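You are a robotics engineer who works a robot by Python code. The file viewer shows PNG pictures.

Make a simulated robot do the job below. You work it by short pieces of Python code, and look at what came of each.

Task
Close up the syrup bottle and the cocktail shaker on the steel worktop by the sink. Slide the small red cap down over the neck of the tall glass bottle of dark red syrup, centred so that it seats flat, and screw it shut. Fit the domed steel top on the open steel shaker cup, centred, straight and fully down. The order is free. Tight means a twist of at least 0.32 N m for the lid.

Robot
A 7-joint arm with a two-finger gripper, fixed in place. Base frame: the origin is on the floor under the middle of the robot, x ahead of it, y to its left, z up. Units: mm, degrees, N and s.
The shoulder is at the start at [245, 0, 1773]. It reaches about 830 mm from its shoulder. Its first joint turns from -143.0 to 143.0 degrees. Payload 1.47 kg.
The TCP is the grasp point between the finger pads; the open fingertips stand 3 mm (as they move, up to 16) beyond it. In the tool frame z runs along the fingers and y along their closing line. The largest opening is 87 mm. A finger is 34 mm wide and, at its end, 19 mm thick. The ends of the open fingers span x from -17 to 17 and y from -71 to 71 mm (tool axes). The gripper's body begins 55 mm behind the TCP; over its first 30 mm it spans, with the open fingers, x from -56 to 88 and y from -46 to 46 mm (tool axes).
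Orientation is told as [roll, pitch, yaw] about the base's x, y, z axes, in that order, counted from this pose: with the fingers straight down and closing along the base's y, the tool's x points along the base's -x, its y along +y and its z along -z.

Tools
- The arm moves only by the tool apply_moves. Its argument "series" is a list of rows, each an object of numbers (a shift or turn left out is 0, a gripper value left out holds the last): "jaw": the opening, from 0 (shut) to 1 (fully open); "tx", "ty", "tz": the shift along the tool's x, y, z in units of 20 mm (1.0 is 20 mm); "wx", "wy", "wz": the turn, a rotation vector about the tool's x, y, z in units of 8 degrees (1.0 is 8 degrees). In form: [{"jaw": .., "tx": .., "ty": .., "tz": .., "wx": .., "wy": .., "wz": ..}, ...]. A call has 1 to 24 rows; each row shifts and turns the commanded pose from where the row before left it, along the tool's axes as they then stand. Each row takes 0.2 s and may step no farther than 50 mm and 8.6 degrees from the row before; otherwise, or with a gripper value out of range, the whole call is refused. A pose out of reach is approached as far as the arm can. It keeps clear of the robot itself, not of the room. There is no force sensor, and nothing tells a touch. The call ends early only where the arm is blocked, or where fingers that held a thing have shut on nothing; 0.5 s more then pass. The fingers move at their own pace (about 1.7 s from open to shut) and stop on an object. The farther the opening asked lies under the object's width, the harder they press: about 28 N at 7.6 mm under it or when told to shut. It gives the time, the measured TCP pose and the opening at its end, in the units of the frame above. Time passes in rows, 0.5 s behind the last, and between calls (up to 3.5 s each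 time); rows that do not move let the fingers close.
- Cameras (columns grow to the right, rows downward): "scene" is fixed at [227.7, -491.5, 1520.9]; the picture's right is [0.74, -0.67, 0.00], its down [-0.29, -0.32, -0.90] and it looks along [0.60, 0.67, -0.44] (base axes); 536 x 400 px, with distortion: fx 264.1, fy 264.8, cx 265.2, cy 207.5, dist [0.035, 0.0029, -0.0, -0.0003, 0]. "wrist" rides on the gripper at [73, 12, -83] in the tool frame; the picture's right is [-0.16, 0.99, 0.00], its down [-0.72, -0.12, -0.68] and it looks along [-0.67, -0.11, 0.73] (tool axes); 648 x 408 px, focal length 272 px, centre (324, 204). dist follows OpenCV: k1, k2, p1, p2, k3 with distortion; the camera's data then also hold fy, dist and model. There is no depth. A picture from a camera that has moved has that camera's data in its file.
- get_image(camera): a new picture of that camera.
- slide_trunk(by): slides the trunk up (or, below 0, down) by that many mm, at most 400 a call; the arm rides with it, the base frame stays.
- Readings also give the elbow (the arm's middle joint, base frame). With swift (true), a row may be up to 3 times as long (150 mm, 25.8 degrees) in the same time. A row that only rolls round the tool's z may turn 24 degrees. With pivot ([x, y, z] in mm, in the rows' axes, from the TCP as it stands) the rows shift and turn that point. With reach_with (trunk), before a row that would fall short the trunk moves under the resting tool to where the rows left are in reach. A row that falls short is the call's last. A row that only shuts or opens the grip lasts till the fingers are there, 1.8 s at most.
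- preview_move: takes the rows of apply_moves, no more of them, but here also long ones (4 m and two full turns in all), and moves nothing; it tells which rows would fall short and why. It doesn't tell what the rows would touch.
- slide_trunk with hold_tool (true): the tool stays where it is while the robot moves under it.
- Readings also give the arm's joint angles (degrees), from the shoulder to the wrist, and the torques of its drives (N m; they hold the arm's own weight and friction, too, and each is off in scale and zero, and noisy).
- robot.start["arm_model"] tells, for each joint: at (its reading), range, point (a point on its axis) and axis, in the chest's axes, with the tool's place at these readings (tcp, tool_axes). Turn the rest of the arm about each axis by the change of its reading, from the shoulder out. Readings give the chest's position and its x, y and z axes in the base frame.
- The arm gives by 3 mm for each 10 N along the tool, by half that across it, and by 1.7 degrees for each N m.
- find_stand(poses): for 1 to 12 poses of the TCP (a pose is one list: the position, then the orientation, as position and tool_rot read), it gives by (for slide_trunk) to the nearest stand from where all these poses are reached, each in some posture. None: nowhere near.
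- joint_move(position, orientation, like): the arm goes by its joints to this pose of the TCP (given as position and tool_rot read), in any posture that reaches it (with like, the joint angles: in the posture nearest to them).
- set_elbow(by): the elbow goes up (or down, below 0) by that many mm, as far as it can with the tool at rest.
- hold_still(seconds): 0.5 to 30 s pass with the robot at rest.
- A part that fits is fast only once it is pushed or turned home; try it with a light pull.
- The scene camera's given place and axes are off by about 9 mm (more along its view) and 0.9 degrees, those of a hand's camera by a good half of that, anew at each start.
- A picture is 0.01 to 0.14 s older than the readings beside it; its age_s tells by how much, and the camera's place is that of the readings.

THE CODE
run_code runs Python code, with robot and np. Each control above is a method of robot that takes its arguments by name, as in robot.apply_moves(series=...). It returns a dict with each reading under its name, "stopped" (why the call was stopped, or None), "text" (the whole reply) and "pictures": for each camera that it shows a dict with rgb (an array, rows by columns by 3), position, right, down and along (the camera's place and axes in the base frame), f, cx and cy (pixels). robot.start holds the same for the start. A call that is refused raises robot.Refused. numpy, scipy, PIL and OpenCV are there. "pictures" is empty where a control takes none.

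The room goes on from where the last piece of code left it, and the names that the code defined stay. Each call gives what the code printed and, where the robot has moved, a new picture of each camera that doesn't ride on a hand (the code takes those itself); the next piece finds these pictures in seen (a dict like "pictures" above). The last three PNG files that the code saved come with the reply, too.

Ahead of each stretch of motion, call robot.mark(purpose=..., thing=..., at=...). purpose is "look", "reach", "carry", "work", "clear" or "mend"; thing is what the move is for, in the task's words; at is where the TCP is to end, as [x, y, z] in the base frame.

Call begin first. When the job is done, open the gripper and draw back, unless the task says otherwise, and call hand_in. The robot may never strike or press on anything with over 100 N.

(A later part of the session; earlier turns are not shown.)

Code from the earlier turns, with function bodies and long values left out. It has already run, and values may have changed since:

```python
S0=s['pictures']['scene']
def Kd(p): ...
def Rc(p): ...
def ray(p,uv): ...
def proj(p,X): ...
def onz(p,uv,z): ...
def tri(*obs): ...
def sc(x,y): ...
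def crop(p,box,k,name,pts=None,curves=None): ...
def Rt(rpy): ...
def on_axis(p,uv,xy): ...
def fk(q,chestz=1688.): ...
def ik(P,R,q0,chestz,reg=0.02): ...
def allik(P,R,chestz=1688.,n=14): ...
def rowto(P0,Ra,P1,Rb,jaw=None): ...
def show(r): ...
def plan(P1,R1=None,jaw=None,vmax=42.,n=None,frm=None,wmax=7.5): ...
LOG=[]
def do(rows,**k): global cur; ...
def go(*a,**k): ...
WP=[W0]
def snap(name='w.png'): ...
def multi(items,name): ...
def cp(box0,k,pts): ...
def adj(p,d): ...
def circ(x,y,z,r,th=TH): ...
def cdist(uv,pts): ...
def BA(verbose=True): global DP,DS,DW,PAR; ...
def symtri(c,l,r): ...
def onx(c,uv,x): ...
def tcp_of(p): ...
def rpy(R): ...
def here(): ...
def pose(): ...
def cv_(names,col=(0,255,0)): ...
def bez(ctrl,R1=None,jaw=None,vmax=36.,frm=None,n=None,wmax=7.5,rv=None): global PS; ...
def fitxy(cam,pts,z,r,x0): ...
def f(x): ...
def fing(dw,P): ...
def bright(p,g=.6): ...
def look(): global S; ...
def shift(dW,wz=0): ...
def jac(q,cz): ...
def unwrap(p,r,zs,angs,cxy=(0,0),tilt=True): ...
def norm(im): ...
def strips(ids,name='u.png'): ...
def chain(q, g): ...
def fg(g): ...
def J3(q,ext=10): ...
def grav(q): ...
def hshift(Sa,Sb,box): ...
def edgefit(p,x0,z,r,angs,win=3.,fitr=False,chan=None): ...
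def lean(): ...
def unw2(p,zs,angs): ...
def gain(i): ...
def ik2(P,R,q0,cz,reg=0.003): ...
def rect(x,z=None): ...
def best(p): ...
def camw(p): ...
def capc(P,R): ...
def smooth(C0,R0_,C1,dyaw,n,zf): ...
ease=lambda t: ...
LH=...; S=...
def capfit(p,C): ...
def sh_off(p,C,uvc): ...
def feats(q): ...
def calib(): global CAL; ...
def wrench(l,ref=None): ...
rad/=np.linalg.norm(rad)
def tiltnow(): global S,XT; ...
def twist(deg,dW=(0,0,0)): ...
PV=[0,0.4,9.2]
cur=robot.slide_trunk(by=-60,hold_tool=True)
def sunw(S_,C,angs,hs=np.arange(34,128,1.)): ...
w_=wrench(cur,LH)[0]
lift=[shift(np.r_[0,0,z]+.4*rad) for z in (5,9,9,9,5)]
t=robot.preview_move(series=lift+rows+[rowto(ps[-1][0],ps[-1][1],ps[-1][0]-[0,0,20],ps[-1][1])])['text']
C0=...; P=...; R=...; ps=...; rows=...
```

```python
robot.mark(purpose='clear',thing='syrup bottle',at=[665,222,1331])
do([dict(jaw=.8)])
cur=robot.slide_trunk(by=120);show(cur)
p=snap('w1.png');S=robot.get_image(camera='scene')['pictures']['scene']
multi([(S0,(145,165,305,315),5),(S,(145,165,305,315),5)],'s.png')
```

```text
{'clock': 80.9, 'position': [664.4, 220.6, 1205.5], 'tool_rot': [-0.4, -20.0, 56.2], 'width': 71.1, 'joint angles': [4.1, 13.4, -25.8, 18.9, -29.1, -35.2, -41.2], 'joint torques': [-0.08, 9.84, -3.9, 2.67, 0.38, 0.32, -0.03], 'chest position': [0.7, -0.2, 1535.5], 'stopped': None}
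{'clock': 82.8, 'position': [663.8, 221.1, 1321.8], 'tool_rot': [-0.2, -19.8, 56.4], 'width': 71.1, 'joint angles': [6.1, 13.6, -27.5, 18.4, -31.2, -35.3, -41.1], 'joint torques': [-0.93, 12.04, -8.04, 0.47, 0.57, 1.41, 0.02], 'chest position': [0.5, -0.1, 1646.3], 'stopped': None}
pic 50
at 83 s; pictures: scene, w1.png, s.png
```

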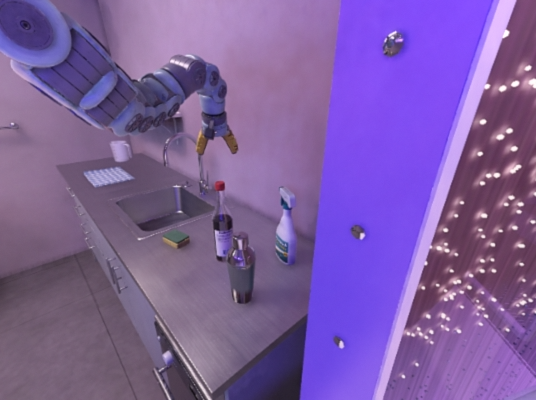

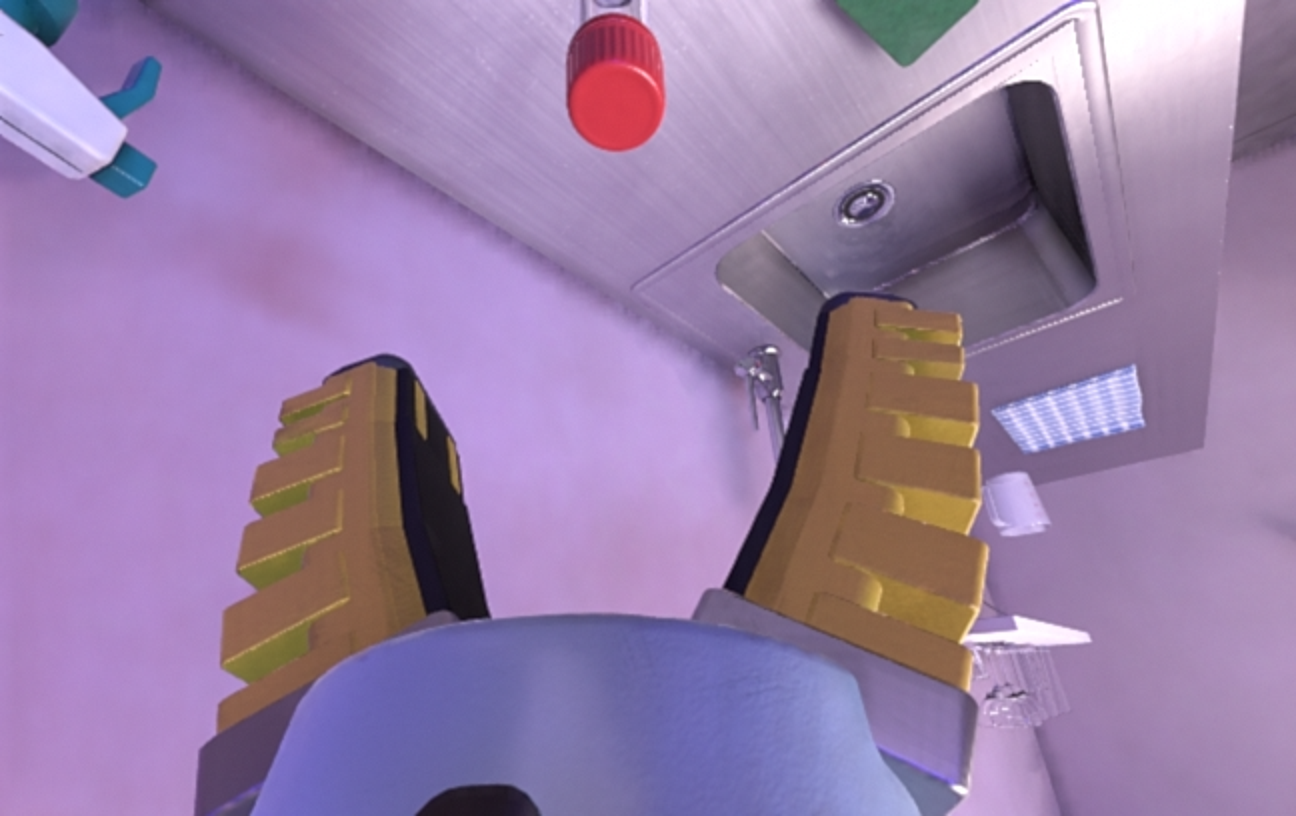

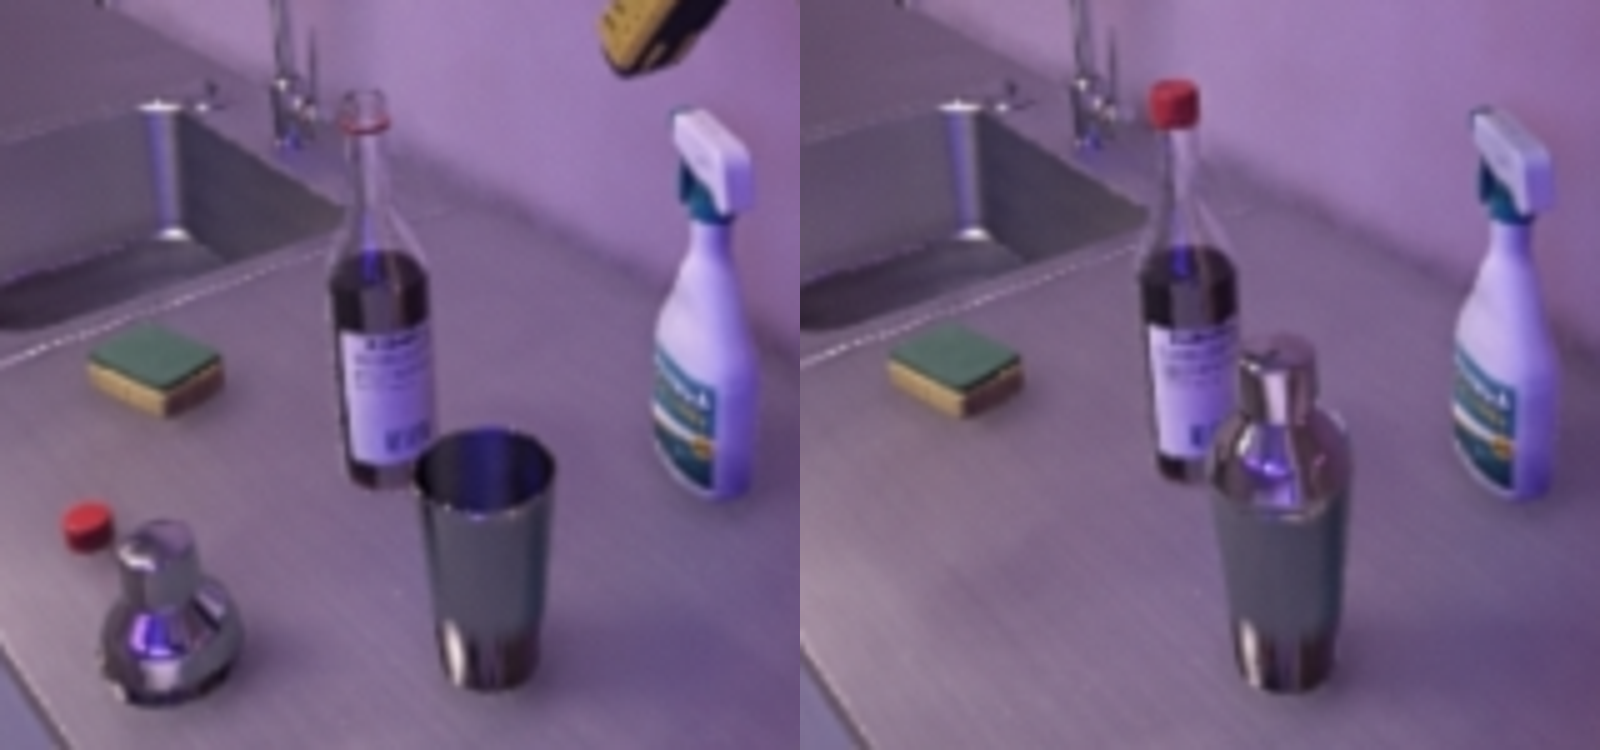

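Request:
hand_in()

```text
Handed in.
```

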